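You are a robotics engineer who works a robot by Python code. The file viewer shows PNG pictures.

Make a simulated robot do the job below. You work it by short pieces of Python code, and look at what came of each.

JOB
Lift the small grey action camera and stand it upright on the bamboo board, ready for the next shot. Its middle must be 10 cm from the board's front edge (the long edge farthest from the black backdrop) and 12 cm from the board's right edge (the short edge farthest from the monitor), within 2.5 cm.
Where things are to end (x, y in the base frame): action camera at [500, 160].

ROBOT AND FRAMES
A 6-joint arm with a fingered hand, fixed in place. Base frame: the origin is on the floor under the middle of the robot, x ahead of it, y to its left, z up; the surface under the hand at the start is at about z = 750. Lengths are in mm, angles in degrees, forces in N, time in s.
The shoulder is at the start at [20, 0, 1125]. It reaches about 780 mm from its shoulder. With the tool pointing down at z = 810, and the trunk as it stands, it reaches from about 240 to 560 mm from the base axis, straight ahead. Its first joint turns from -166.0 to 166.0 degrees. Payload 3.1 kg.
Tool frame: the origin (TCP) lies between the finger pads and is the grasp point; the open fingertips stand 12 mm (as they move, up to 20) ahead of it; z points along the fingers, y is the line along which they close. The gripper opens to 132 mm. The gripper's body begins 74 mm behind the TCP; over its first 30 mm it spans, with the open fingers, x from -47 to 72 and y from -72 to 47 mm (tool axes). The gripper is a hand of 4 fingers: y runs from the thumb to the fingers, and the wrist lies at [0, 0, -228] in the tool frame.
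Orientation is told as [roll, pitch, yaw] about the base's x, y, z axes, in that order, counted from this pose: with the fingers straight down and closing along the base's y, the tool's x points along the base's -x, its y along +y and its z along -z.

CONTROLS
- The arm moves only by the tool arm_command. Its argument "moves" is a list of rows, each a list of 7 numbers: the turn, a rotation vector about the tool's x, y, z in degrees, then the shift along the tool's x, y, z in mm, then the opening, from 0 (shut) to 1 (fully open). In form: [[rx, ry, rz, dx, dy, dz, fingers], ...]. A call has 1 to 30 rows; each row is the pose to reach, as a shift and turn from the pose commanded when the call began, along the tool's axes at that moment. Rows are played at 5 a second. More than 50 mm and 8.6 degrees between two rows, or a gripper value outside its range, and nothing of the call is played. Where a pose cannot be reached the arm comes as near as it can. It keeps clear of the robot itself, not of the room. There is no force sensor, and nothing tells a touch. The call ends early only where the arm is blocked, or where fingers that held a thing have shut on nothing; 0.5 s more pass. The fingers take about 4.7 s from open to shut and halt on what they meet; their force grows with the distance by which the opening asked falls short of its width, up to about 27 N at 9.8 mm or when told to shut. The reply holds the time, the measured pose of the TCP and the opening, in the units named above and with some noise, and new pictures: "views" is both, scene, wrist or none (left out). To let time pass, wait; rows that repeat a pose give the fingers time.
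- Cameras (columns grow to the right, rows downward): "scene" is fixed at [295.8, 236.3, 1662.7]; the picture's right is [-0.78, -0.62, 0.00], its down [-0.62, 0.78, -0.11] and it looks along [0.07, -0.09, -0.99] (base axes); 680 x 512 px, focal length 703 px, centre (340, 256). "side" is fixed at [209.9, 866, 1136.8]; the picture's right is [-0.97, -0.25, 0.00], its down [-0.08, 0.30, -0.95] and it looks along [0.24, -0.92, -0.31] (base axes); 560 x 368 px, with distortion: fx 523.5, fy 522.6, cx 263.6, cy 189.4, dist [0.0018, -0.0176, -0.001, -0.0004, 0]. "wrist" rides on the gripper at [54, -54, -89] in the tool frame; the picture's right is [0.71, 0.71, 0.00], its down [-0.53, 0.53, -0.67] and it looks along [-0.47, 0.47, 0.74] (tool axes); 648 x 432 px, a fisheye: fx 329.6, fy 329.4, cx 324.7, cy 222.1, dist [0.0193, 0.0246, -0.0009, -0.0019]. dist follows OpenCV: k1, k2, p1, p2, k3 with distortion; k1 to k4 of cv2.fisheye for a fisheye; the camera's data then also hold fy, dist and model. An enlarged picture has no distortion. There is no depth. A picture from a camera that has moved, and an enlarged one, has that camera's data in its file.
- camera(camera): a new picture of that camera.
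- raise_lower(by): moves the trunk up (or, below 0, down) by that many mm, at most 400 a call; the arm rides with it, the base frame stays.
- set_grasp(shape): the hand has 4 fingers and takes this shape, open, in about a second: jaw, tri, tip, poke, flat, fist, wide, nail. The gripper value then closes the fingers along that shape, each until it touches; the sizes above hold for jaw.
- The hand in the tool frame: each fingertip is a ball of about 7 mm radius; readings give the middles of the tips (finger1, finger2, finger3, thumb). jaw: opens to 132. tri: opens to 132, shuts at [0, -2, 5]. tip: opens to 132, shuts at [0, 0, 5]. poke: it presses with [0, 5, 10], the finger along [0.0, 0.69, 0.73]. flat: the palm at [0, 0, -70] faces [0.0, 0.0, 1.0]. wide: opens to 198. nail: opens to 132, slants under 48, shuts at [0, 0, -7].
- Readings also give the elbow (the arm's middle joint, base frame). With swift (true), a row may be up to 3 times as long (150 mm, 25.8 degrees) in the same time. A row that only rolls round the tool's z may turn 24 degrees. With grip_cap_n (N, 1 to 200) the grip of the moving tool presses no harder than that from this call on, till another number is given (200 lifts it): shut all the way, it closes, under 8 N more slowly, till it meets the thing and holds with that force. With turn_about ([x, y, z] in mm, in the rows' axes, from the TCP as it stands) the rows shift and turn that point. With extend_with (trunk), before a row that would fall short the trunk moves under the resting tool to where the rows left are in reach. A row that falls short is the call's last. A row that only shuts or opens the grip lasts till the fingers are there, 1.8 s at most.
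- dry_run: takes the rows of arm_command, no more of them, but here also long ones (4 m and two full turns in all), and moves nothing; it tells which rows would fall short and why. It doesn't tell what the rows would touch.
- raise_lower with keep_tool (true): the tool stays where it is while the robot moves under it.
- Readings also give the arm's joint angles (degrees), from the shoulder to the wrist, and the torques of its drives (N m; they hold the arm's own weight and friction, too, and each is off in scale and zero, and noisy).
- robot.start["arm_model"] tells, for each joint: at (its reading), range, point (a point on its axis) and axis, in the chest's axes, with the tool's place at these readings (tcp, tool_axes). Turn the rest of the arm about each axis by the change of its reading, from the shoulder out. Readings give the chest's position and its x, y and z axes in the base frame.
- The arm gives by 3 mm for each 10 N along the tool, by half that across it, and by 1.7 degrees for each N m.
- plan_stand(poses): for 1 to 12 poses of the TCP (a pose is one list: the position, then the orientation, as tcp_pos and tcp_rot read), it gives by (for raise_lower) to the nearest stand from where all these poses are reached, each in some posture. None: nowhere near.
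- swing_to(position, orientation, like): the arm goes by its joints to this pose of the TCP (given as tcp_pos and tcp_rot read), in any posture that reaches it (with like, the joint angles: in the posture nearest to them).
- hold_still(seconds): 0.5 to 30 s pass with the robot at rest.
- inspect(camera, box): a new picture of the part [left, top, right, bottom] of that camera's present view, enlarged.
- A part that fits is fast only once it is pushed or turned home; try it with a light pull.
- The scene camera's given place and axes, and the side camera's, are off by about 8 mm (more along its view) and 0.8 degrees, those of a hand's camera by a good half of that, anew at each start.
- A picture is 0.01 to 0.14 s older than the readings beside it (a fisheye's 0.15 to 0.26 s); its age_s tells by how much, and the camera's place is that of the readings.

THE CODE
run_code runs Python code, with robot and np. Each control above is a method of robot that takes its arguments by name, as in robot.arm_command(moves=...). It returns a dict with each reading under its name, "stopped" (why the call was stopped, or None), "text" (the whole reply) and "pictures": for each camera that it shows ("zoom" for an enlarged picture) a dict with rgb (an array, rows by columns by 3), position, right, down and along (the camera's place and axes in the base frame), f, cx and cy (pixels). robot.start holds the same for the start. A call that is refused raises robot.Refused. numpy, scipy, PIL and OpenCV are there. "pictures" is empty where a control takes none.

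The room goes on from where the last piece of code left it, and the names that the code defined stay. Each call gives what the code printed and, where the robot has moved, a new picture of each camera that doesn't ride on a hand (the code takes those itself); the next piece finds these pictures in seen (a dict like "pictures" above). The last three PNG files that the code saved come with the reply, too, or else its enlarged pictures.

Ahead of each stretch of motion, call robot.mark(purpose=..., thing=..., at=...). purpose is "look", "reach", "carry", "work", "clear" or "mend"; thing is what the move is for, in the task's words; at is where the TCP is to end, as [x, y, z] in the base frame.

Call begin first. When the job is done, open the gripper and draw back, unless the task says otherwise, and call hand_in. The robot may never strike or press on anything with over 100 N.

Request:
begin()

```text
The code runs in /workdir/runs/start0.
t: 0.0
tcp_pos: [392.9, 163.9, 1010.4]
tcp_rot: [-0.1, 0.0, 0.0]
grip_width: 131.6
shape: jaw
fingertips: [[72.1, 0.1, 4.9], [0.2, 71.9, 4.3], [-71.9, -0.4, 5.1], [0.1, -72.5, 5.4]]
joint angles: [-23.7, 27.6, 0.0, 93.8, 0.0, 58.5, -66.3]
joint torques: [0.99, -10.27, -0.11, -3.25, -0.09, -0.03, -0.03]
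elbow: [166.0, 65.6, 1350.2]
trunk travel left (down, up): [-250.0, 136.0]
chest position: [1.3, 0.9, 1125.3]
chest axes: [[1.0, 0.0004, -0.0011], [-0.0004, 1.0, -0.0012], [0.0011, 0.0012, 1.0]]
at 0 s; pictures: scene, side
```

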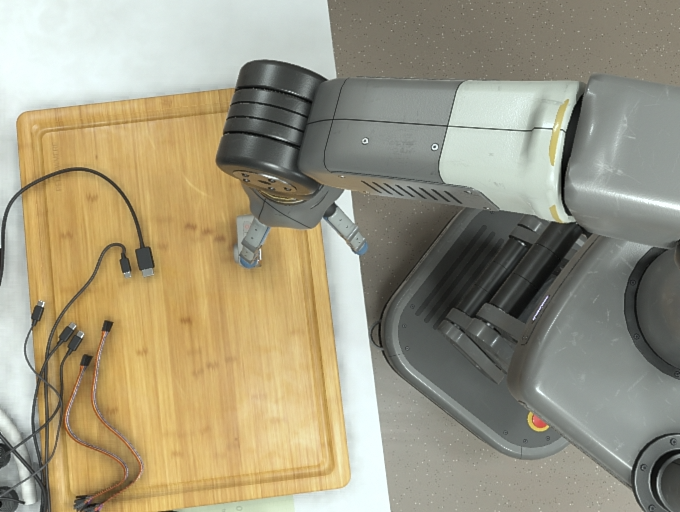

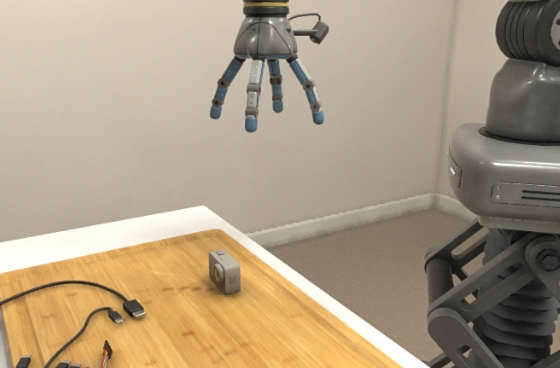

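```python
import numpy as np, cv2
from PIL import Image
print(robot.start.keys())
print(robot.start['arm_model'])
for k,p in robot.start['pictures'].items():
    print(k,{a:(b if a!='rgb' else b.shape) for a,b in p.items()})
w=robot.camera(camera='wrist'); print(w['text'])
w0=w['pictures']['wrist']; print({a:(b if a!='rgb' else b.shape) for a,b in w0.items()})
Image.fromarray(w0['rgb']).resize((1296,864)).save('w0.png')
z1=robot.inspect(camera='side',box=[180,235,270,305])['pictures']['zoom']
z2=robot.inspect(camera='scene',box=[190,190,310,290])['pictures']['zoom']
Image.fromarray(z1['rgb']).save('z1.png');Image.fromarray(z2['rgb']).save('z2.png')
for p in (z1,z2): print({a:(b if a!='rgb' else b.shape) for a,b in p.items()})
```

```text
dict_keys(['stopped', 'text', 't', 'tcp_pos', 'tcp_rot', 'grip_width', 'shape', 'fingertips', 'joint angles', 'joint torques', 'elbow', 'trunk travel left (down, up)', 'chest position', 'chest axes', 'pictures', 'arm_model'])
{'at': [-23.71, 27.64, 0.0, 93.83, 0.0, 58.53, -66.31], 'range': [[-164.0, 164.0], [-84.0, 118.0], [0.0, 0.0], [2.0, 147.0], [-164.0, 164.0], [-115.0, 115.0], [-172.0, 172.0]], 'point': [[19.0, -1.1, -150.4], [18.8, -1.3, 0.7], [53.7, 14.0, 73.8], [162.5, 61.6, 228.7], [246.1, 98.4, 212.3], [389.7, 161.6, 116.6], [389.8, 161.6, 46.6]], 'axis': [[0.0011, 0.0012, -1.0], [-0.4022, 0.9156, 0.0006], [0.0, 0.0, 0.0], [-0.4022, 0.9156, 0.0006], [0.7814, 0.3436, -0.5208], [-0.4022, 0.9156, 0.0006], [0.0011, 0.0012, -1.0]], 'slides': [False, False, False, False, False, False, False], 'tcp': [390.0, 161.8, -111.3], 'tool_axes': [[-1.0, -0.0004, -0.0011], [-0.0004, 1.0, 0.0012], [0.0011, 0.0012, -1.0]]}
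scene {'position': array([ 295.8,  236.3, 1662.7]), 'right': array([-0.7841, -0.6207,  0.    ]), 'down': array([-0.6166,  0.7789, -0.1142]), 'along': array([ 0.0709, -0.0895, -0.9935]), 'f': 703.4, 'cx': 340.0, 'cy': 256.0, 'age_s': 0.104, 'rgb': (512, 680, 3)}
wrist {'position': array([ 338.3,  111.7, 1101.2]), 'right': array([-7.069e-01,  7.073e-01, -5.000e-04]), 'down': array([0.5261, 0.5264, 0.6679]), 'along': array([ 0.4726,  0.4719, -0.7442]), 'f': 329.6, 'cx': 324.7, 'cy': 222.1, 'fy': 329.4, 'dist': array([ 0.0193,  0.0246, -0.0009, -0.0019]), 'model': 'fisheye', 'age_s': 0.185, 'rgb': (432, 648, 3)}
side {'position': array([ 209.9,  866. , 1136.8]), 'right': array([-0.9673, -0.2535,  0.    ]), 'down': array([-0.0791,  0.302 , -0.95  ]), 'along': array([ 0.2408, -0.919 , -0.3122]), 'f': 523.5, 'cx': 263.6, 'cy': 189.4, 'fy': 522.6, 'dist': array([ 0.0018, -0.0176, -0.001 , -0.0004,  0.    ]), 'model': 'radial', 'age_s': 0.107, 'rgb': (368, 560, 3)}
taken
{'position': array([ 338.3,  111.7, 1101.2]), 'right': array([-7.069e-01,  7.073e-01, -5.000e-04]), 'down': array([0.5261, 0.5264, 0.6679]), 'along': array([ 0.4726,  0.4719, -0.7442]), 'f': 329.6, 'cx': 324.7, 'cy': 222.1, 'fy': 329.4, 'dist': array([ 0.0193,  0.0246, -0.0009, -0.0019]), 'model': 'fisheye', 'age_s': 0.185, 'rgb': (432, 648, 3)}
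{'position': array([ 209.9,  866. , 1136.8]), 'right': array([-0.9673, -0.2535,  0.    ]), 'down': array([-0.0791,  0.302 , -0.95  ]), 'along': array([ 0.2408, -0.919 , -0.3122]), 'f': 2752.0, 'cx': 482.8, 'cy': -240.3, 'age_s': 0.107, 'rgb': (369, 560, 3)}
{'position': array([ 295.8,  236.3, 1662.7]), 'right': array([-0.7841, -0.6207,  0.    ]), 'down': array([-0.6166,  0.7789, -0.1142]), 'along': array([ 0.0709, -0.0895, -0.9935]), 'f': 3601.2, 'cx': 800.8, 'cy': 337.9, 'age_s': 0.104, 'rgb': (512, 680, 3)}
at 0 s; pictures: w0.png, z1.png, z2.png
```

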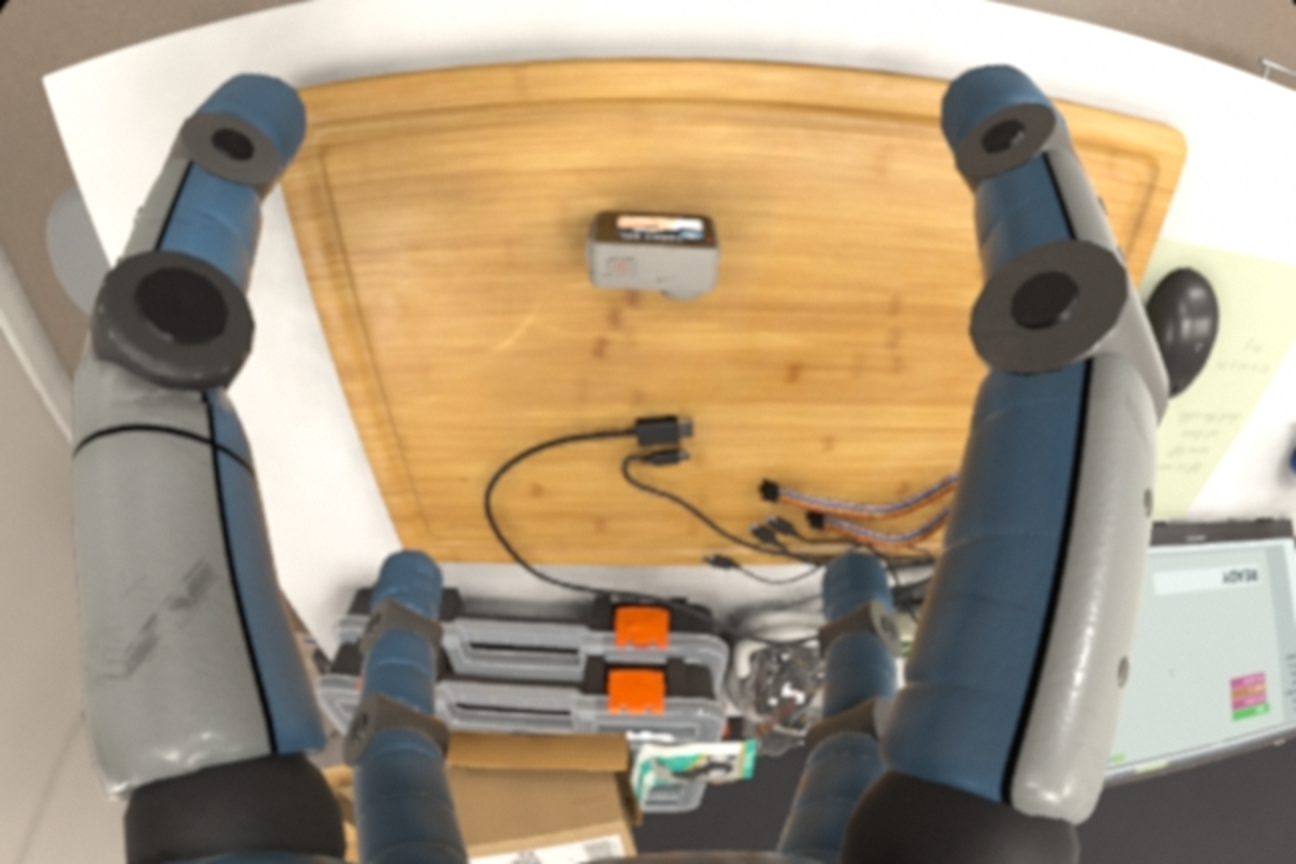

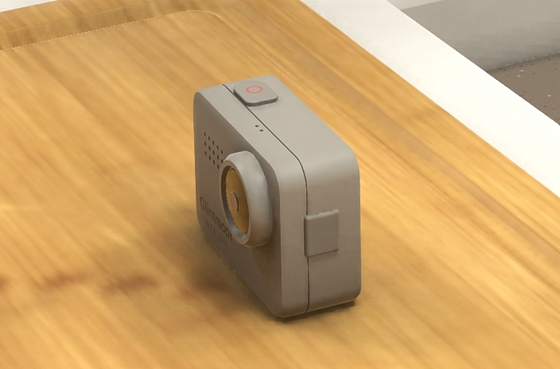

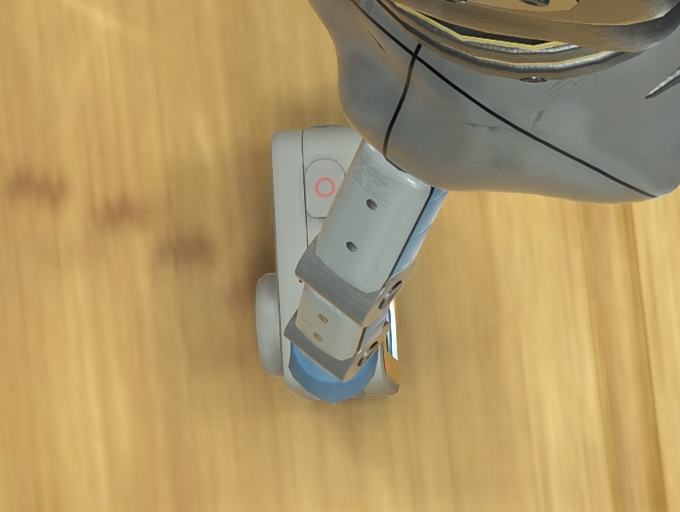

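```python
def ray(p,u,v):
    f=p['f']; fy=p.get('fy',f)
    K=np.array([[f,0,p['cx']],[0,fy,p['cy']],[0,0,1.]])
    pt=np.array([[[u,v]]],float)
    if p.get('model')=='fisheye': x,y=cv2.fisheye.undistortPoints(pt,K,np.array(p['dist'],float)).ravel()
    elif p.get('model')=='radial': x,y=cv2.undistortPoints(pt,K,np.array(p['dist'],float)).ravel()
    else: x,y=(u-p['cx'])/f,(v-p['cy'])/fy
    d=x*np.array(p['right'])+y*np.array(p['down'])+np.array(p['along'])
    return np.array(p['position'],float),d/np.linalg.norm(d)
def onz(p,u,v,z):
    o,d=ray(p,u,v); return o+d*(z-o[2])/d[2]
def proj(p,P):
    P=np.atleast_2d(np.array(P,float))-p['position']
    R=np.array([p['right'],p['down'],p['along']]); c=P@R.T
    f=p['f']; fy=p.get('fy',f)
    K=np.array([[f,0,p['cx']],[0,fy,p['cy']],[0,0,1.]])
    if p.get('model')=='fisheye': return cv2.fisheye.projectPoints(c[None],np.zeros(3),np.zeros(3),K,np.array(p['dist'],float))[0].reshape(-1,2)
    return cv2.projectPoints(c,np.zeros(3),np.zeros(3),K,np.array(p.get('dist',np.zeros(5)),float))[0].reshape(-1,2)
def tri(*obs):
    A=np.zeros((3,3));b=np.zeros(3);rs=[]
    for p,u,v in obs:
        o,d=ray(p,u,v);M=np.eye(3)-np.outer(d,d);A+=M;b+=M@o;rs.append((o,M))
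    X=np.linalg.solve(A,b); return X,[np.linalg.norm(M@(X-o)) for o,M in rs]
np.set_printoptions(precision=1,suppress=True)
z3=robot.inspect(camera='wrist',box=[275,90,380,165])['pictures']['zoom']
print({a:(b if a!='rgb' else b.shape) for a,b in z3.items()})
Image.fromarray(z3['rgb']).save('z3.png')
sc=robot.camera(camera='scene')['pictures']['scene']; sd=robot.camera(camera='side')['pictures']['side']
Image.fromarray(sc['rgb']).resize((1360,1024),Image.LANCZOS).save('sc.png')
Image.fromarray(sd['rgb']).resize((1120,736),Image.LANCZOS).save('sd.png')
print(tri((z1,254,89),(z2,325,187)))
```

```text
{'position': array([ 338.3,  111.7, 1101.2]), 'right': array([-0.7,  0.7, -0. ]), 'down': array([0.5, 0.5, 0.7]), 'along': array([ 0.5,  0.5, -0.7]), 'f': 1916.0, 'cx': 306.3, 'cy': 900.0, 'age_s': 0.185, 'rgb': (648, 648, 3)}
(array([460.3, 199.4, 807.9]), [np.float64(8.855325380951198), np.float64(8.855325380951239)])
at 0 s; pictures: z3.png, sc.png, sd.png
```

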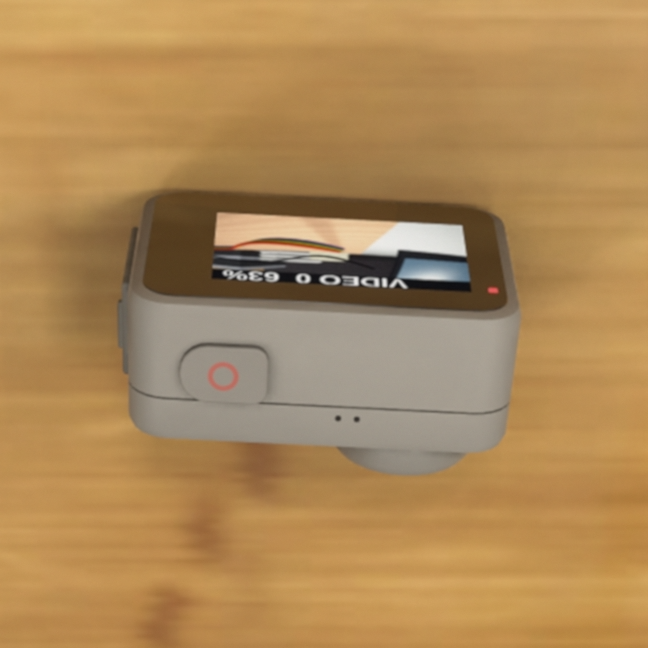

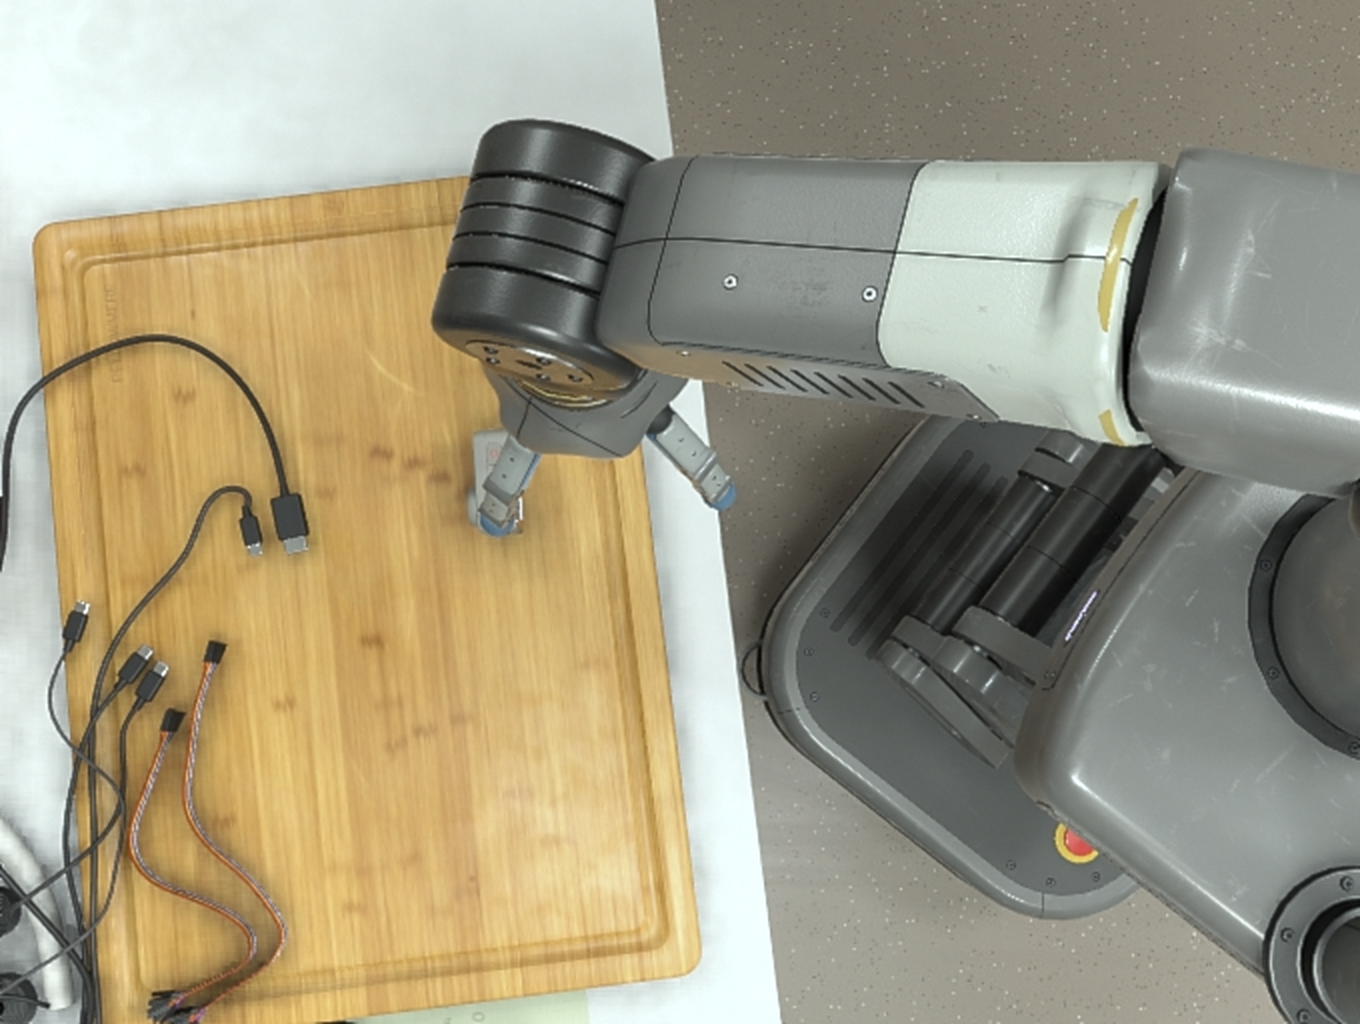

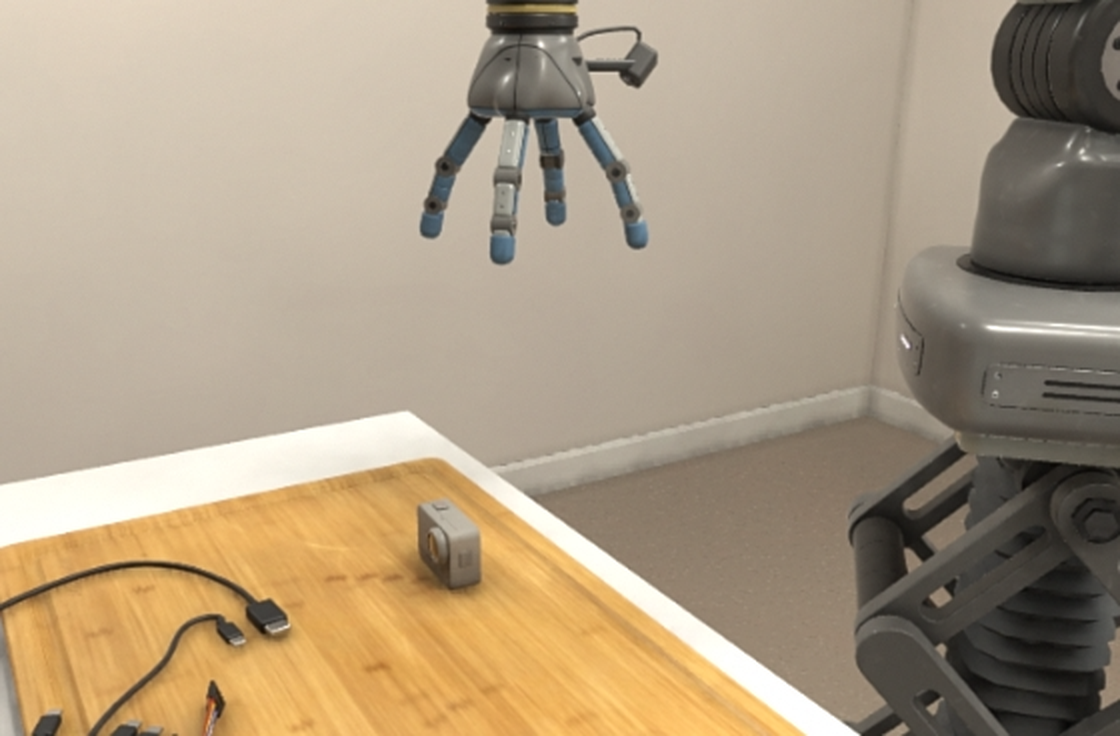

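```python
print(tri((z1,254,89),(z3,223,376)), tri((z2,325,187),(z3,223,376)))
a1=robot.inspect(camera='side',box=[200,60,340,145])['pictures']['zoom']
a2=robot.inspect(camera='side',box=[85,280,175,340])['pictures']['zoom']
b2=robot.inspect(camera='scene',box=[90,215,210,305])['pictures']['zoom']
b1=robot.inspect(camera='scene',box=[230,180,380,290])['pictures']['zoom']
c2=robot.inspect(camera='wrist',box=[275,160,385,260])['pictures']['zoom']
def cat(ims):
    H=max(i.shape[0] for i in ims)
    return np.hstack([np.pad(i,((0,H-i.shape[0]),(0,0),(0,0))) for i in ims])
Image.fromarray(np.vstack([a1['rgb'],a2['rgb']])).save('a.png')
Image.fromarray(np.vstack([b1['rgb'],b2['rgb']])).save('b.png')
Image.fromarray(c2['rgb']).save('c.png')
print([p['rgb'].shape for p in (a1,a2,b1,b2,c2)])
```

```text
(array([450.1, 204.7, 810.3]), [np.float64(0.9817143257251998), np.float64(0.9817143257249629)]) (array([463. , 205.1, 800. ]), [np.float64(8.323521374496764), np.float64(8.32352137449678)])
[(369, 560, 3), (369, 560, 3), (512, 680, 3), (512, 680, 3), (648, 648, 3)]
at 0 s; pictures: a.png, b.png, c.png
```

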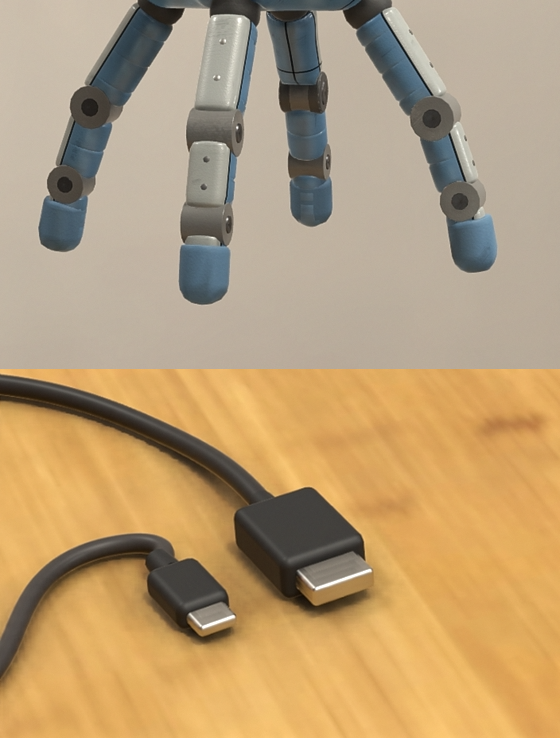

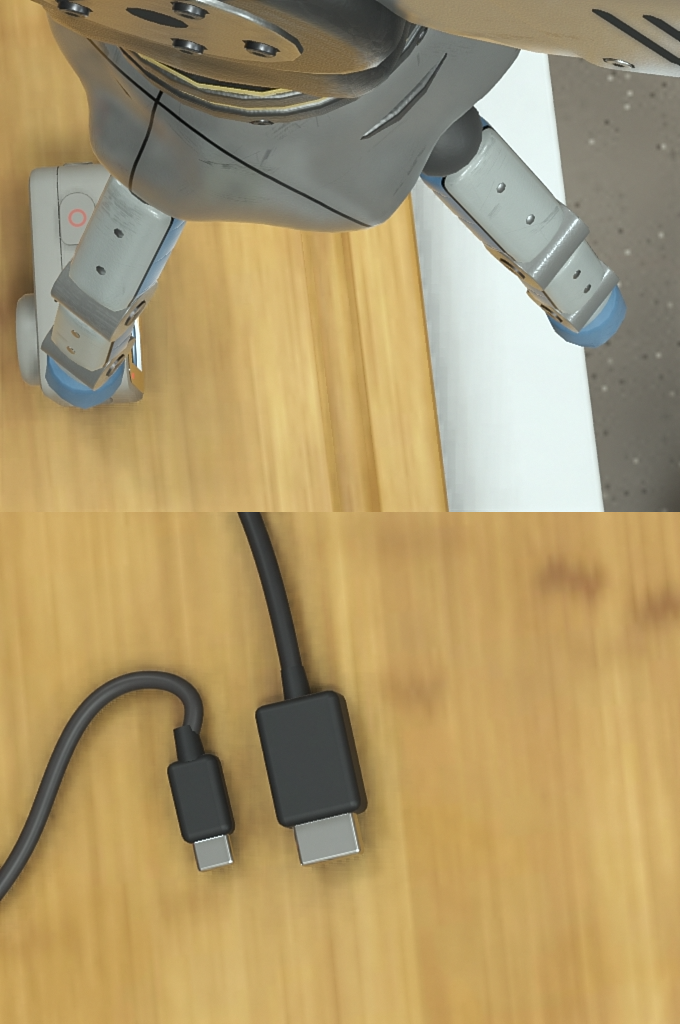

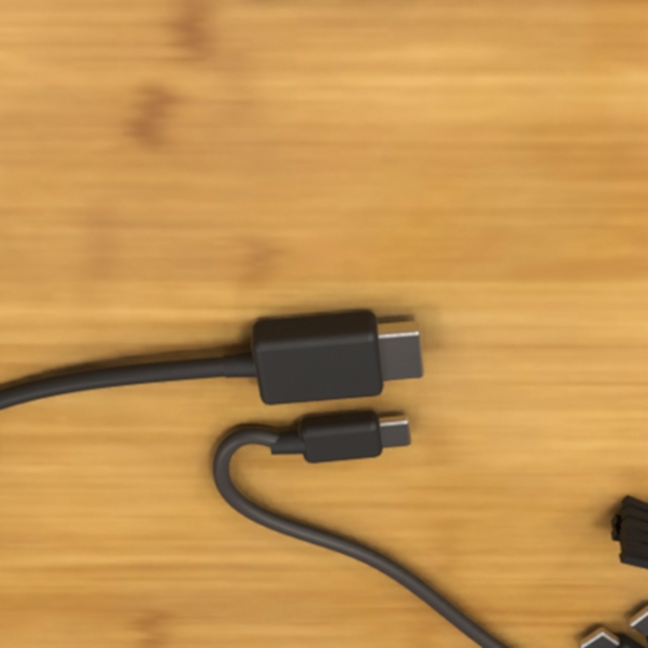

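```python
from scipy.optimize import least_squares
from scipy.spatial.transform import Rotation as Ro
def adj(p,x):
    q=dict(p); R=Ro.from_rotvec(np.radians(x[3:6])).as_matrix()
    q['position']=np.array(p['position'])+x[:3]
    for k in('right','down','along'): q[k]=R@np.array(p[k])
    return q
feats=[[(0,z1,254,89),(1,z2,325,187),(2,z3,223,376)],
[(0,a2,335,201),(1,b2,326,326),(2,c2,401,356)],
[(0,a2,211,246),(1,b2,213,341),(2,c2,395,432)],
[(0,a2,512,54),(1,b2,572,66),(2,c2,152,115)],
[(0,a2,388,139),(1,b2,412,178),(2,c2,260,260)],
[(0,sd,376/2,667/2),(1,sc,372/2,640/2),(2,w0,793/2,373/2)],
[(0,sd,407/2,411/2),(2,w0,43/2,77/2)],
[(0,z1,259,127),(2,z3,347,418.5)]]
known=[((464.8,163.5,1005.3),0,a1,61,231,1),((392.7,235.8,1006),0,a1,204,281,1),((392.8,91.4,1005),0,a1,311,207,1),((320.8,164,1005.5),0,a1,474,251,1),
((392.7,235.8,1006),1,b1,85,375,2),((320.8,164,1005.5),1,b1,592,315,2)]
P0=np.array([tri(*[(p,u,v) for c,p,u,v in f])[0] for f in feats])
def rr(p,u,v,X):
    o,d=ray(p,u,v); e=X-o; return e-d*(d@e)
def res(x):
    C=x[:18].reshape(3,6);P=x[18:].reshape(-1,3);r=[]
    for i,(f,X) in enumerate(zip(feats,P)):
        for c,p,u,v in f: r+=list(rr(adj(p,C[c]),u,v,X)/(0.5 if i in(0,1,2,7) else 1.2))
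    for X,c,p,u,v,s in known: r+=list(rr(adj(p,C[c]),u,v,np.array(X))/s)
    r+=list((C/np.array([[6]*3+[.6]*3]*2+[[3]*3+[.35]*3])).ravel())
    r+=[(P[3,2]-P[4,2])/.5,(P[3,2]-P[5,2])/.5]
    return np.array(r)
s=least_squares(res,np.r_[np.zeros(18),P0.ravel()])
C=s.x[:18].reshape(3,6);P=s.x[18:].reshape(-1,3)
np.set_printoptions(precision=2,suppress=True)
print(s.cost);print(C);print(P)
zb=P[3:6,2].mean()
Z3=adj(z3,C[2]);SC=adj(sc,C[1]);W0=adj(w0,C[2]);Z1=adj(z1,C[0]);Z2=adj(z2,C[1]);SD=adj(sd,C[0])
zt=P[7,2]
for uv in[(150,303),(500,319),(150,437),(490,451),(130,370),(513,380),(150,398),(490,412)]: print(uv,onz(Z3,*uv,zt-1))
print('front',[onz(SC,u/2,v/2,zb) for u,v in[(643,460),(701,940)]],[onz(W0,u/2,v/2,zb) for u,v in[(320,85),(640,58),(930,76)]])
print('right',[onz(SC,u/2,v/2,zb) for u,v in[(60,222),(460,177)]],[onz(W0,u/2,v/2,zb) for u,v in[(283,190),(395,545)]])
```

```text
7.71728321830924
[[  3.28 -10.52  -0.17   0.21  -0.26   0.04]
 [ -3.27   0.88  -0.39   0.18   0.86  -0.15]
 [  1.77   1.59  -1.59  -0.08   0.02  -0.02]]
[[ 451.09  204.82  813.07]
 [ 519.98  326.86  774.93]
 [ 538.56  345.16  772.21]
 [ 516.21  247.67  767.27]
 [ 527.54  289.67  767.27]
 [ 445.06  344.22  767.28]
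 [ 617.53 -155.26  742.23]
 [ 442.63  224.64  811.93]]
(150, 303) [450.97 188.63 810.93]
(500, 319) [413.6  229.78 810.93]
(150, 437) [468.41 204.26 810.93]
(490, 451) [430.15 246.17 810.93]
(130, 370) [461.76 193.96 810.93]
(513, 380) [419.02 239.18 810.93]
(150, 398) [463.15 199.54 810.93]
(490, 412) [425.43 240.81 810.93]
front [array([382.03, 147.64, 767.28]), array([167.3 , 360.88, 767.28])] [array([495.23,  28.7 , 767.28]), array([378.86, 145.13, 767.28]), array([275.6 , 247.38, 767.28])]
right [array([776.63, 260.17, 767.28]), array([592.09,  75.31, 767.28])] [array([560.75,  41.76, 767.28]), array([781.55, 252.79, 767.28])]
at 0 s; pictures: none, as the robot has not moved
```

```python
ang=np.radians(42.4); nf=np.array([np.cos(ang),np.sin(ang),0]); sl=np.array([-np.sin(ang),np.cos(ang),0])
cen=np.array([440.4,216.8,zb])
def onpl(p,u,v,X0,n):
    o,d=ray(p,u,v); return o+d*((X0-o)@n)/(d@n)
def loc(X): e=X-cen; return np.array([e@sl,e@nf,e[2]])
for uv in[(236,199),(222,190),(249,210),(231,160),(243,240)]: print('lens',loc(onpl(Z1,*uv,cen+16.5*nf,nf)))
for uv in[(268,273),(275,377),(256,320)]: print('lens top',loc(onz(Z2,*uv,zb+30)))
for uv in[(336,450),(470,453),(405,474)]: print('lens wr',loc(onz(Z3,*uv,zb+33)))
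for uv in[(283,318),(355,301)]: print('foot',loc(onz(Z1,*uv,zb+1)))
def Rtool(yaw): return Ro.from_euler('z',yaw,degrees=True).as_matrix()@np.diag([-1.,1,-1])
cmd=dict(p=np.array(robot.start['tcp_pos'],float),yaw=0.,g=1.)
def rows(way):
    R=Rtool(cmd['yaw']); out=[]
    for p,yaw,g in way:
        out.append([*Ro.from_matrix(R.T@Rtool(yaw)).as_rotvec(degrees=True),*(R.T@(np.array(p)-cmd['p'])),g])
    return [[float(v) for v in r] for r in out]
def line(p,yaw,g,n):
    out=[]
    for i in range(1,n+1):
        t=i/n;e=t*t*(3-2*t)
        out.append((cmd['p']+(np.array(p)-cmd['p'])*e,cmd['yaw']+(yaw-cmd['yaw'])*e,cmd['g']+(g-cmd['g'])*t))
    return out
def go(way,**k):
    r=robot.arm_command(moves=rows(way),**k)
    cmd.update(p=np.array(way[-1][0],float),yaw=way[-1][1],g=way[-1][2]); print(r['text']); return r
G=cen-8*sl; G[2]=801
print(G)
T=np.array([503,160,801.])-8*sl
print(robot.dry_run(moves=rows([(G+[0,0,50],-47.6,.45),(G,-47.6,.45),(G+[0,0,45],-47.6,.45),(T+[0,0,45],-47.6,.45),(T,-47.6,.45),(T+[0,0,130],-47.6,.45)]))['text'])
```

```text
lens [ 9.58 16.5  28.02]
lens [-0.28 16.5  26.22]
lens [18.47 16.5  28.85]
lens [ 7.06 16.5  38.41]
lens [13.49 16.5  17.65]
lens top [ 1.54 16.78 30.  ]
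lens top [26.85 16.56 30.  ]
lens top [12.74 20.32 30.  ]
lens wr [ 3.31 19.02 33.  ]
lens wr [26.55 18.54 33.  ]
lens wr [15.62 23.12 33.  ]
foot [29.24 12.32  1.  ]
foot [30.11 -8.27  1.  ]
[445.79 210.89 801.  ]
every row is in reach
fingertips at the last pose, as now bent (base frame): [[458.0, 206.0, 928.0], [560.0, 202.0, 928.0], [555.0, 100.0, 928.0], [453.0, 104.0, 928.0]]
at 0 s; pictures: scene, side
```

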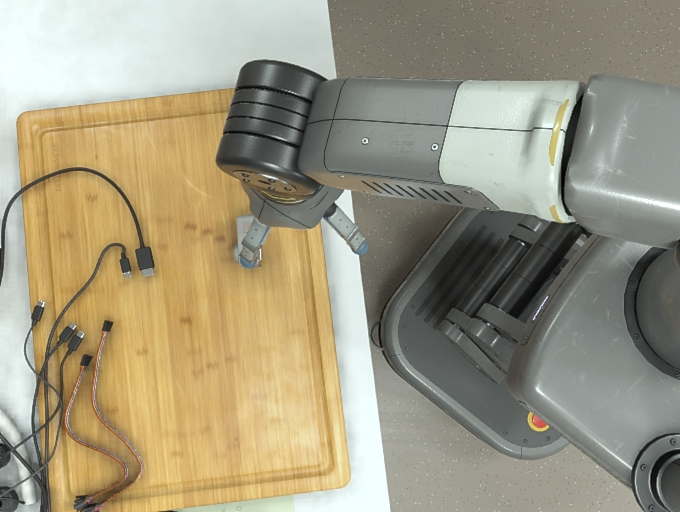

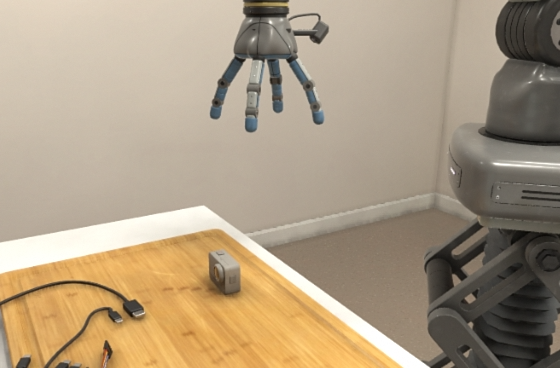

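```python
G=cen-9*sl; G[2]=801
robot.mark(purpose='reach',thing='action camera',at=[float(v) for v in G])
r=robot.set_grasp(shape='tip'); print(r['text'])
r=go(line(G+[0,0,44],-47.6,.42,14),views='none')
w1=robot.camera(camera='wrist')['pictures']['wrist']
Image.fromarray(w1['rgb']).resize((1296,864),Image.LANCZOS).save('w1.png')
s1=robot.inspect(camera='side',box=[150,190,300,305])['pictures']['zoom']
Image.fromarray(s1['rgb']).resize((1120,738),Image.LANCZOS).save('s1.png')
uv=proj(w1,cen+[0,0,35])[0]; print(uv)
w1z=robot.inspect(camera='wrist',box=[int(uv[0]-110),max(0,int(uv[1]-100)),int(uv[0]+110),int(uv[1]+120)])['pictures']['zoom']
Image.fromarray(w1z['rgb']).save('w1z.png')
```

```text
t: 0.9
tcp_pos: [392.5, 163.7, 1010.1]
tcp_rot: [-0.1, 0.0, 0.0]
grip_width: 131.6
shape: tip
fingertips: [[94.8, -0.2, -7.9], [0.2, 71.9, 4.3], [-94.8, 0.1, -7.8], [0.1, -72.5, 5.4]]
joint angles: [-23.8, 27.6, 0.0, 93.9, 0.0, 58.5, -66.2]
joint torques: [0.99, -10.28, -0.18, -3.23, -0.08, -0.05, -0.05]
elbow: [166.0, 65.6, 1350.2]
trunk travel left (down, up): [-250.0, 136.0]
chest position: [1.3, 0.9, 1125.3]
chest axes: [[1.0, -0.0001, -0.0011], [0.0001, 1.0, -0.0012], [0.0011, 0.0012, 1.0]]
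t: 5.0
tcp_pos: [443.8, 208.3, 846.8]
tcp_rot: [-0.2, 0.1, -47.6]
grip_width: 54.3
shape: tip
fingertips: [[93.0, -0.1, -6.0], [-0.1, 33.1, 4.9], [-92.9, 0.8, -7.1], [-0.4, -33.4, 5.0]]
joint angles: [-26.1, 58.8, 0.0, 74.7, 0.1, 46.5, -16.4]
joint torques: [1.26, -13.11, -0.11, -2.99, -0.03, 0.03, -0.08]
elbow: [248.6, 108.6, 1238.1]
joints allow a turn about the tool's z of: [190.0, -150.0]
trunk travel left (down, up): [-250.0, 136.0]
chest position: [1.5, 1.1, 1125.3]
chest axes: [[1.0, 0.0, -0.0013], [0.0, 1.0, -0.0013], [0.0013, 0.0013, 1.0]]
[339.8  142.67]
at 5 s; pictures: scene, side, w1.png, s1.png, w1z.png
```

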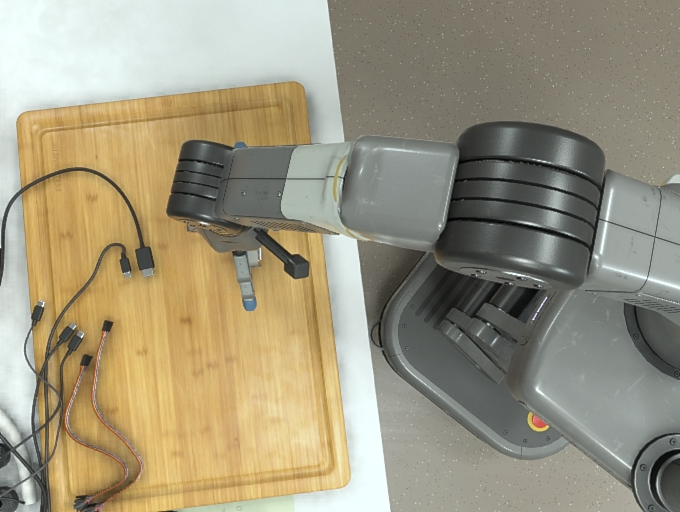

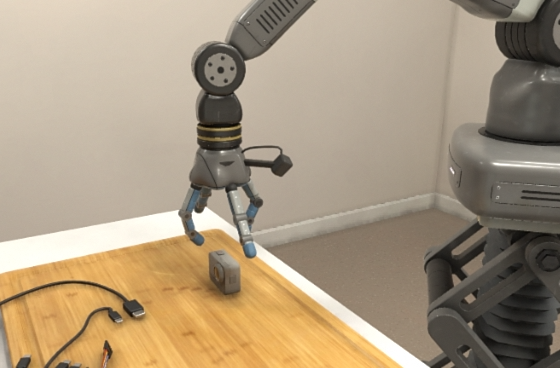

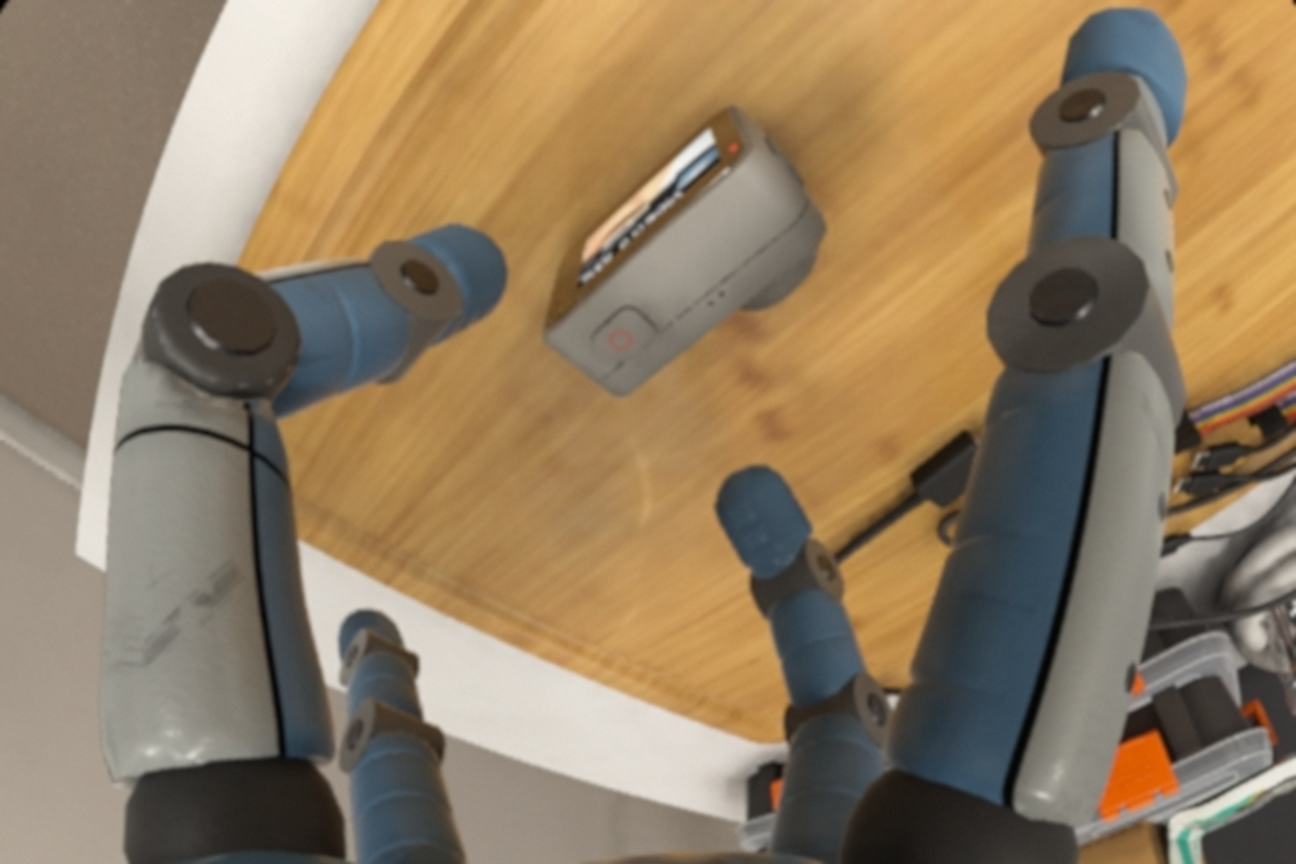

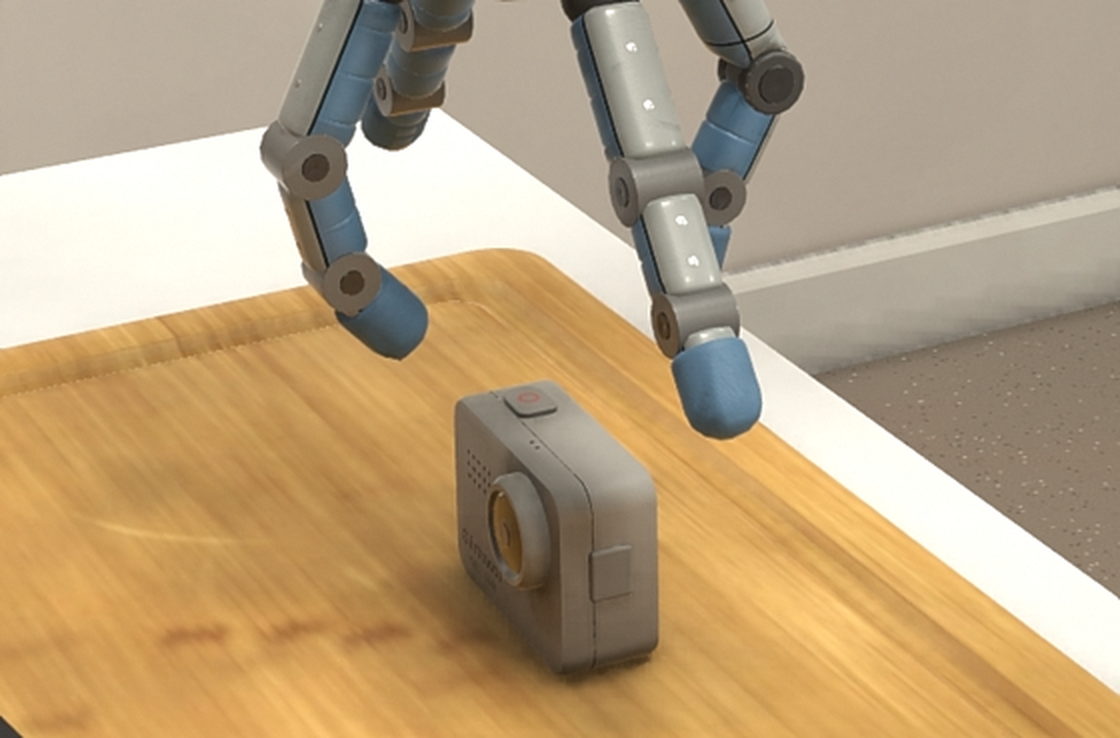

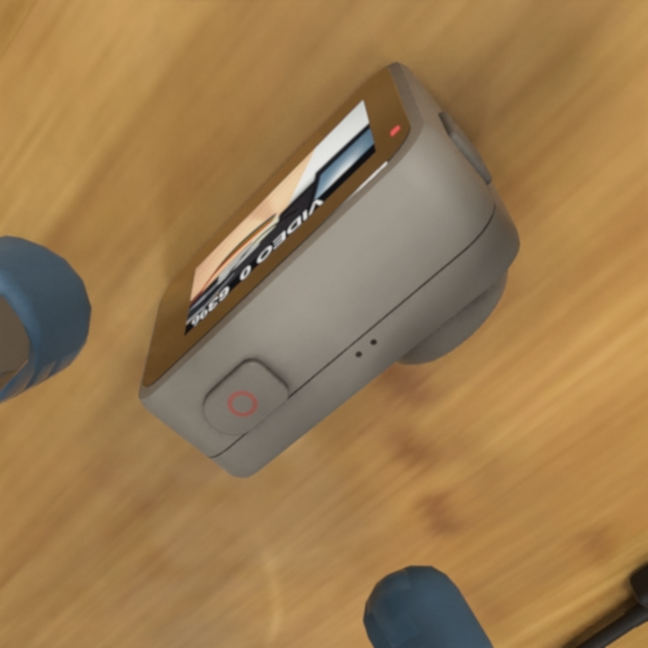

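```python
print(cmd, w1['position'], w1z['position'], w0['position'])
off=Rtool(0).T@(w0['position']-np.array(robot.start['tcp_pos'])); print(off, w1z['position']-Rtool(-47.6)@off)
def wadj(p,yaw):
    Rz=Ro.from_euler('z',yaw,degrees=True).as_matrix(); return adj(p,np.r_[Rz@C[2,:3],Rz@C[2,3:]])
W1=wadj(w1z,-47.6)
for nm,(A,B) in dict(adj=(W1,Z3),raw=(w1z,z3)).items():
    print(nm,tri((A,242,403),(B,223,376)),tri((A,366,348),(B,347,418.5)),tri((A,395,131),(B,492,290)))
    print(tri((A,242,403),(Z1,254,89)))
    for uv in[(242,403),(366,348),(190,358),(380,180),(262,467),(395,365),(290,397),(460,250)]: print(uv,loc(onz(A,*uv,zt)))
print(loc(P[0]),loc(P[7]))
tp=np.array(r['tcp_pos']);tips=tp+np.array(r['fingertips'])@Rtool(-47.6).T
print(proj(w1,tips)*2,proj(wadj(w1,-47.6),tips)*2, proj(adj(s1,C[0]),tips)*2)
print(loc(tp))
```

```text
{'p': array([446.47, 210.15, 845.  ]), 'yaw': -47.6, 'g': 0.41999999999999993} [368.1 213.4 937.8] [368.1 213.4 937.8] [ 338.3  111.7 1101.2]
[ 54.6 -52.2 -90.8] [443.46 208.28 847.  ]
adj (array([449.49, 203.56, 814.3 ]), [np.float64(1.1461080155782621), np.float64(1.1461080155782184)]) (array([442.37, 224.74, 809.82]), [np.float64(1.030811933390676), np.float64(1.0308119333908876)]) (array([412.14, 228.91, 800.26]), [np.float64(1.785079178408842), np.float64(1.785079178408713)])
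(array([450.98, 202.84, 811.71]), [np.float64(0.867839140553623), np.float64(0.867839140553717)])
(242, 403) [-16.64  -2.45  44.66]
(366, 348) [ 5.47  4.67 44.66]
(190, 358) [-16.36 -14.54  44.66]
(380, 180) [ 24.57 -14.16  44.66]
(262, 467) [-24.07   9.58  44.66]
(395, 365) [ 6.8  10.48 44.66]
(290, 397) [-9.93  2.54 44.66]
(460, 250) [26.41  2.24 44.66]
raw (array([449.24, 203.57, 812.73]), [np.float64(1.0075764041728792), np.float64(1.007576404172805)]) (array([442.34, 225.36, 807.37]), [np.float64(0.8711354265872409), np.float64(0.8711354265872713)]) (array([411.69, 229.9 , 796.5 ]), [np.float64(1.9234757645468847), np.float64(1.9234757645467773)])
(array([450.51, 203.03, 811.57]), [np.float64(1.331721396705398), np.float64(1.3317213967056194)])
(242, 403) [-15.74  -3.14  44.66]
(366, 348) [ 6.68  4.08 44.66]
(190, 358) [-15.45 -15.4   44.66]
(380, 180) [ 26.04 -15.03  44.66]
(262, 467) [-23.28   9.08  44.66]
(395, 365) [ 8.03  9.97 44.66]
(290, 397) [-8.94  1.93 44.66]
(460, 250) [27.9   1.59 44.66]
[-16.05  -0.18  45.8 ] [ 4.29  6.93 44.66]
[[1110.22   91.34]
 [ 753.38  492.12]
 [ 391.58  637.7 ]
 [ 497.69  295.52]] [[1121.82   79.01]
 [ 756.59  490.54]
 [ 388.3   638.82]
 [ 495.33  288.43]] [[737.4  402.44]
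 [409.77 317.24]
 [393.1  110.58]
 [685.13 260.52]]
[-8.57 -3.22 79.52]
at 5 s; pictures: none, as the robot has not moved
```

```python
Gc=cmd['p']+0.7*nf+[0,0,-46]
way=line(Gc,-47.6,.36,6)+[(Gc,-47.6,0.)]
r=go(way,views='wrist',grip_cap_n=15)
rg=r
w2=r['pictures']['wrist']
Image.fromarray(w2['rgb']).resize((1296,864),Image.LANCZOS).save('w2.png')
s2=robot.inspect(camera='side',box=[150,190,300,305])['pictures']['zoom']
Image.fromarray(s2['rgb']).resize((1120,738),Image.LANCZOS).save('s2.png')
```

```text
t: 8.3
tcp_pos: [445.5, 209.4, 799.9]
tcp_rot: [-0.2, 0.1, -47.6]
grip_width: 21.5
shape: tip
fingertips: [[88.5, 0.1, -4.2], [0.3, 14.8, 5.2], [-87.7, -0.1, -2.2], [-0.3, -17.2, 3.5]]
joint angles: [-26.2, 66.0, 0.0, 71.3, 0.1, 42.8, -16.3]
joint torques: [0.98, -14.47, -0.16, -2.73, -0.08, -0.05, -0.04]
elbow: [256.4, 118.2, 1205.4]
joints allow a turn about the tool's z of: [190.0, -150.0]
trunk travel left (down, up): [-250.0, 136.0]
chest position: [1.7, 1.2, 1125.3]
chest axes: [[1.0, 0.0, -0.0014], [0.0, 1.0, -0.0014], [0.0014, 0.0014, 1.0]]
at 8 s; pictures: scene, side, w2.png, s2.png
```

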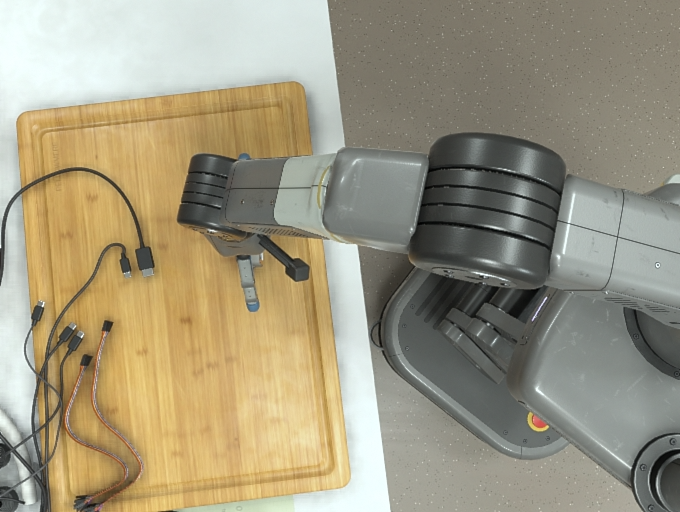

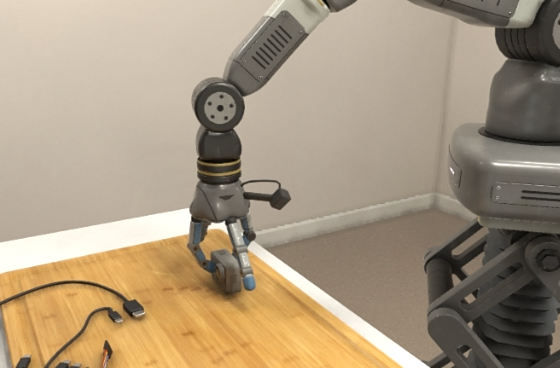

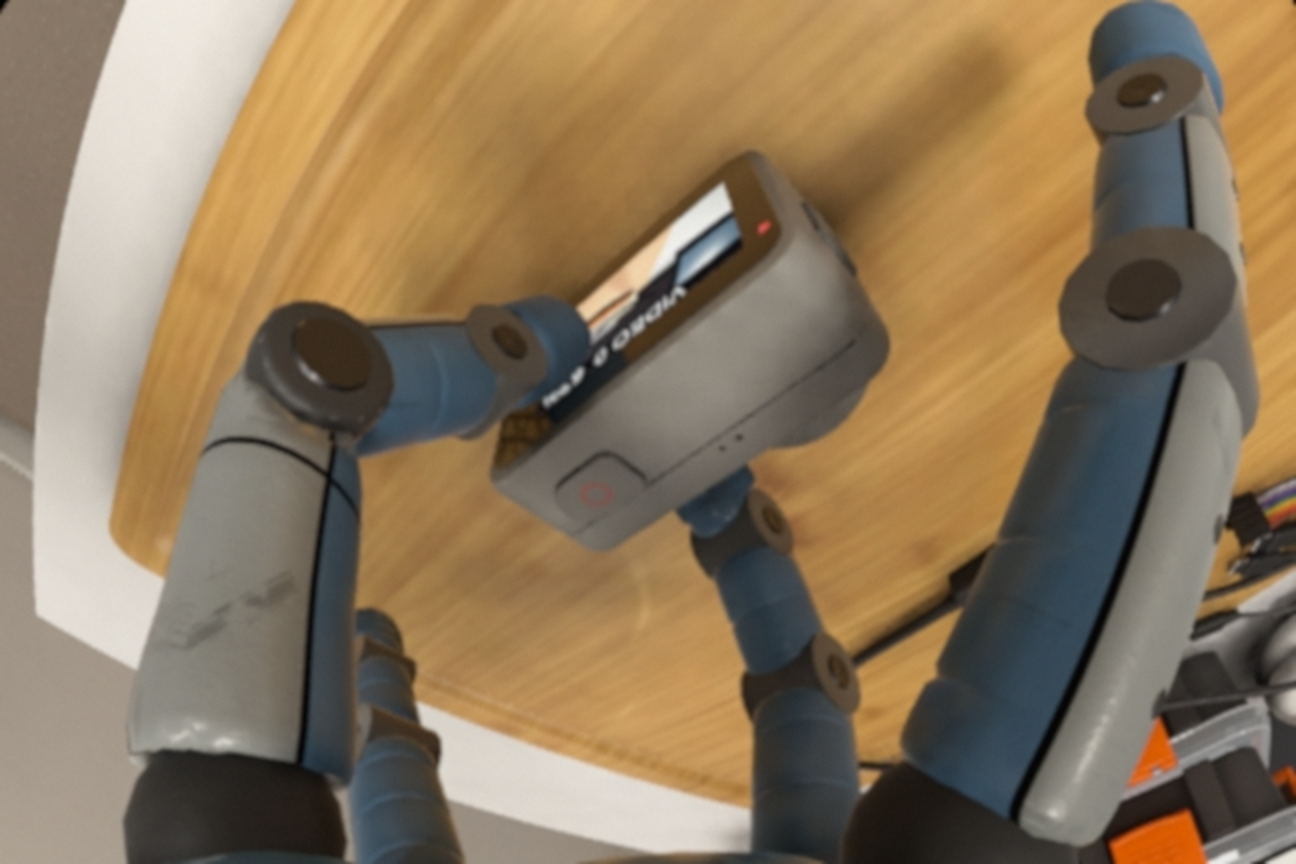

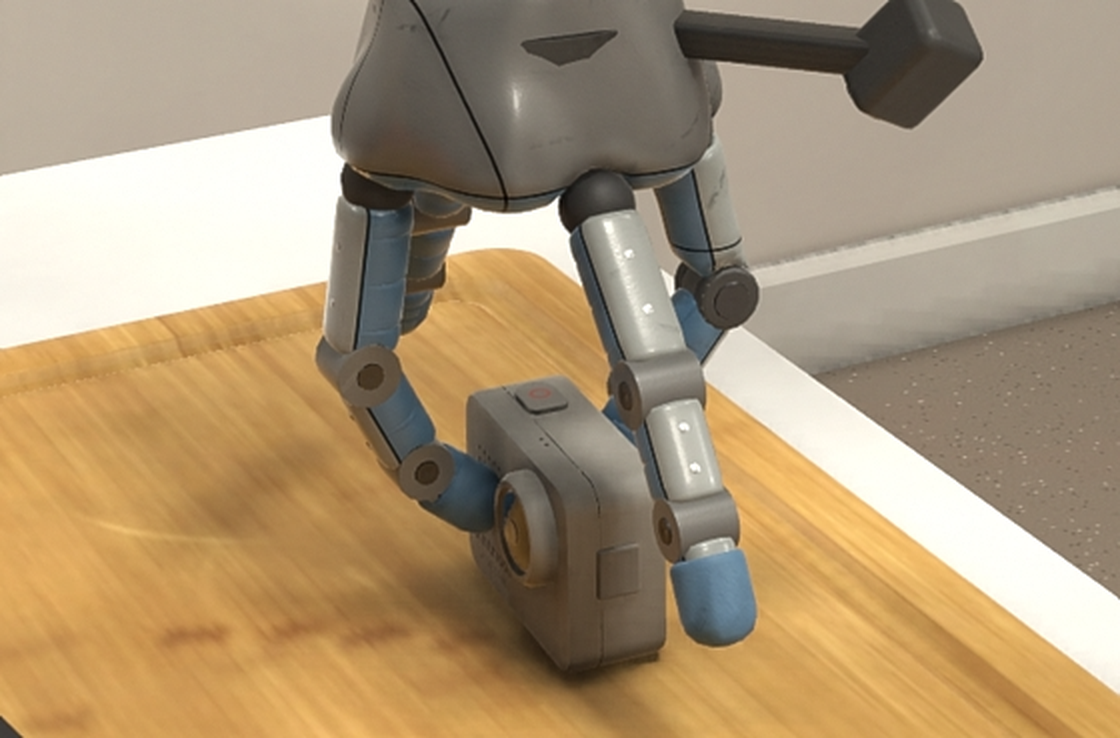

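```python
W2=wadj(w2,-47.6)
def fit(pts):
    pts=np.array(pts)[:,:2];m=pts.mean(0);n=np.linalg.svd(pts-m)[2][1]
    if n@(np.array([500,300])-m)<0:n=-n
    return n,n@m
nF,dF=fit([onz(W2,u/2,v/2,zb-1) for u,v in[(294,0),(200,200),(150,350),(115,490)]])
nR,dR=fit([onz(W2,u/2,v/2,zb-1) for u,v in[(160,576),(420,703),(750,808)]])
print(nF,dF,nR,dR,np.linalg.solve([nF,nR],[dF+100,dR+120]))
now=np.array(rg['tcp_pos'])+9*sl-1.2*nf
D=np.array([503,159,now[2]])-now; print(now,D)
robot.mark(purpose='carry',thing='action camera',at=[float(v) for v in np.array(rg['tcp_pos'])+D])
r=go(line(Gc+[0,0,55],-47.6,0.,7),views='wrist')
w3=r['pictures']['wrist']
Image.fromarray(w3['rgb']).resize((1296,864),Image.LANCZOS).save('w3.png')
s3=robot.inspect(camera='side',box=[150,190,300,305])['pictures']['zoom']
Image.fromarray(s3['rgb']).resize((1120,738),Image.LANCZOS).save('s3.png')
```

```text
[0.71 0.71] 366.122383001294 [-0.71  0.7 ] -375.7937739611864 [508.88 151.01]
[438.55 215.24 799.9 ] [ 64.45 -56.24   0.  ]
t: 10.1
tcp_pos: [445.7, 210.9, 855.1]
tcp_rot: [-0.2, 0.0, -47.6]
grip_width: 21.5
shape: tip
fingertips: [[76.4, -0.3, 2.6], [0.3, 14.8, 5.2], [-80.1, 0.1, 2.5], [-0.3, -17.2, 3.5]]
joint angles: [-26.3, 57.9, 0.0, 74.5, 0.0, 47.7, -16.1]
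joint torques: [1.08, -13.91, -0.11, -2.86, -0.06, -0.09, -0.05]
elbow: [245.5, 113.6, 1242.9]
joints allow a turn about the tool's z of: [180.0, -150.0]
trunk travel left (down, up): [-250.0, 136.0]
chest position: [1.7, 1.2, 1125.3]
chest axes: [[1.0, 0.0, -0.0014], [0.0, 1.0, -0.0014], [0.0014, 0.0014, 1.0]]
at 10 s; pictures: scene, side, w3.png, s3.png
```

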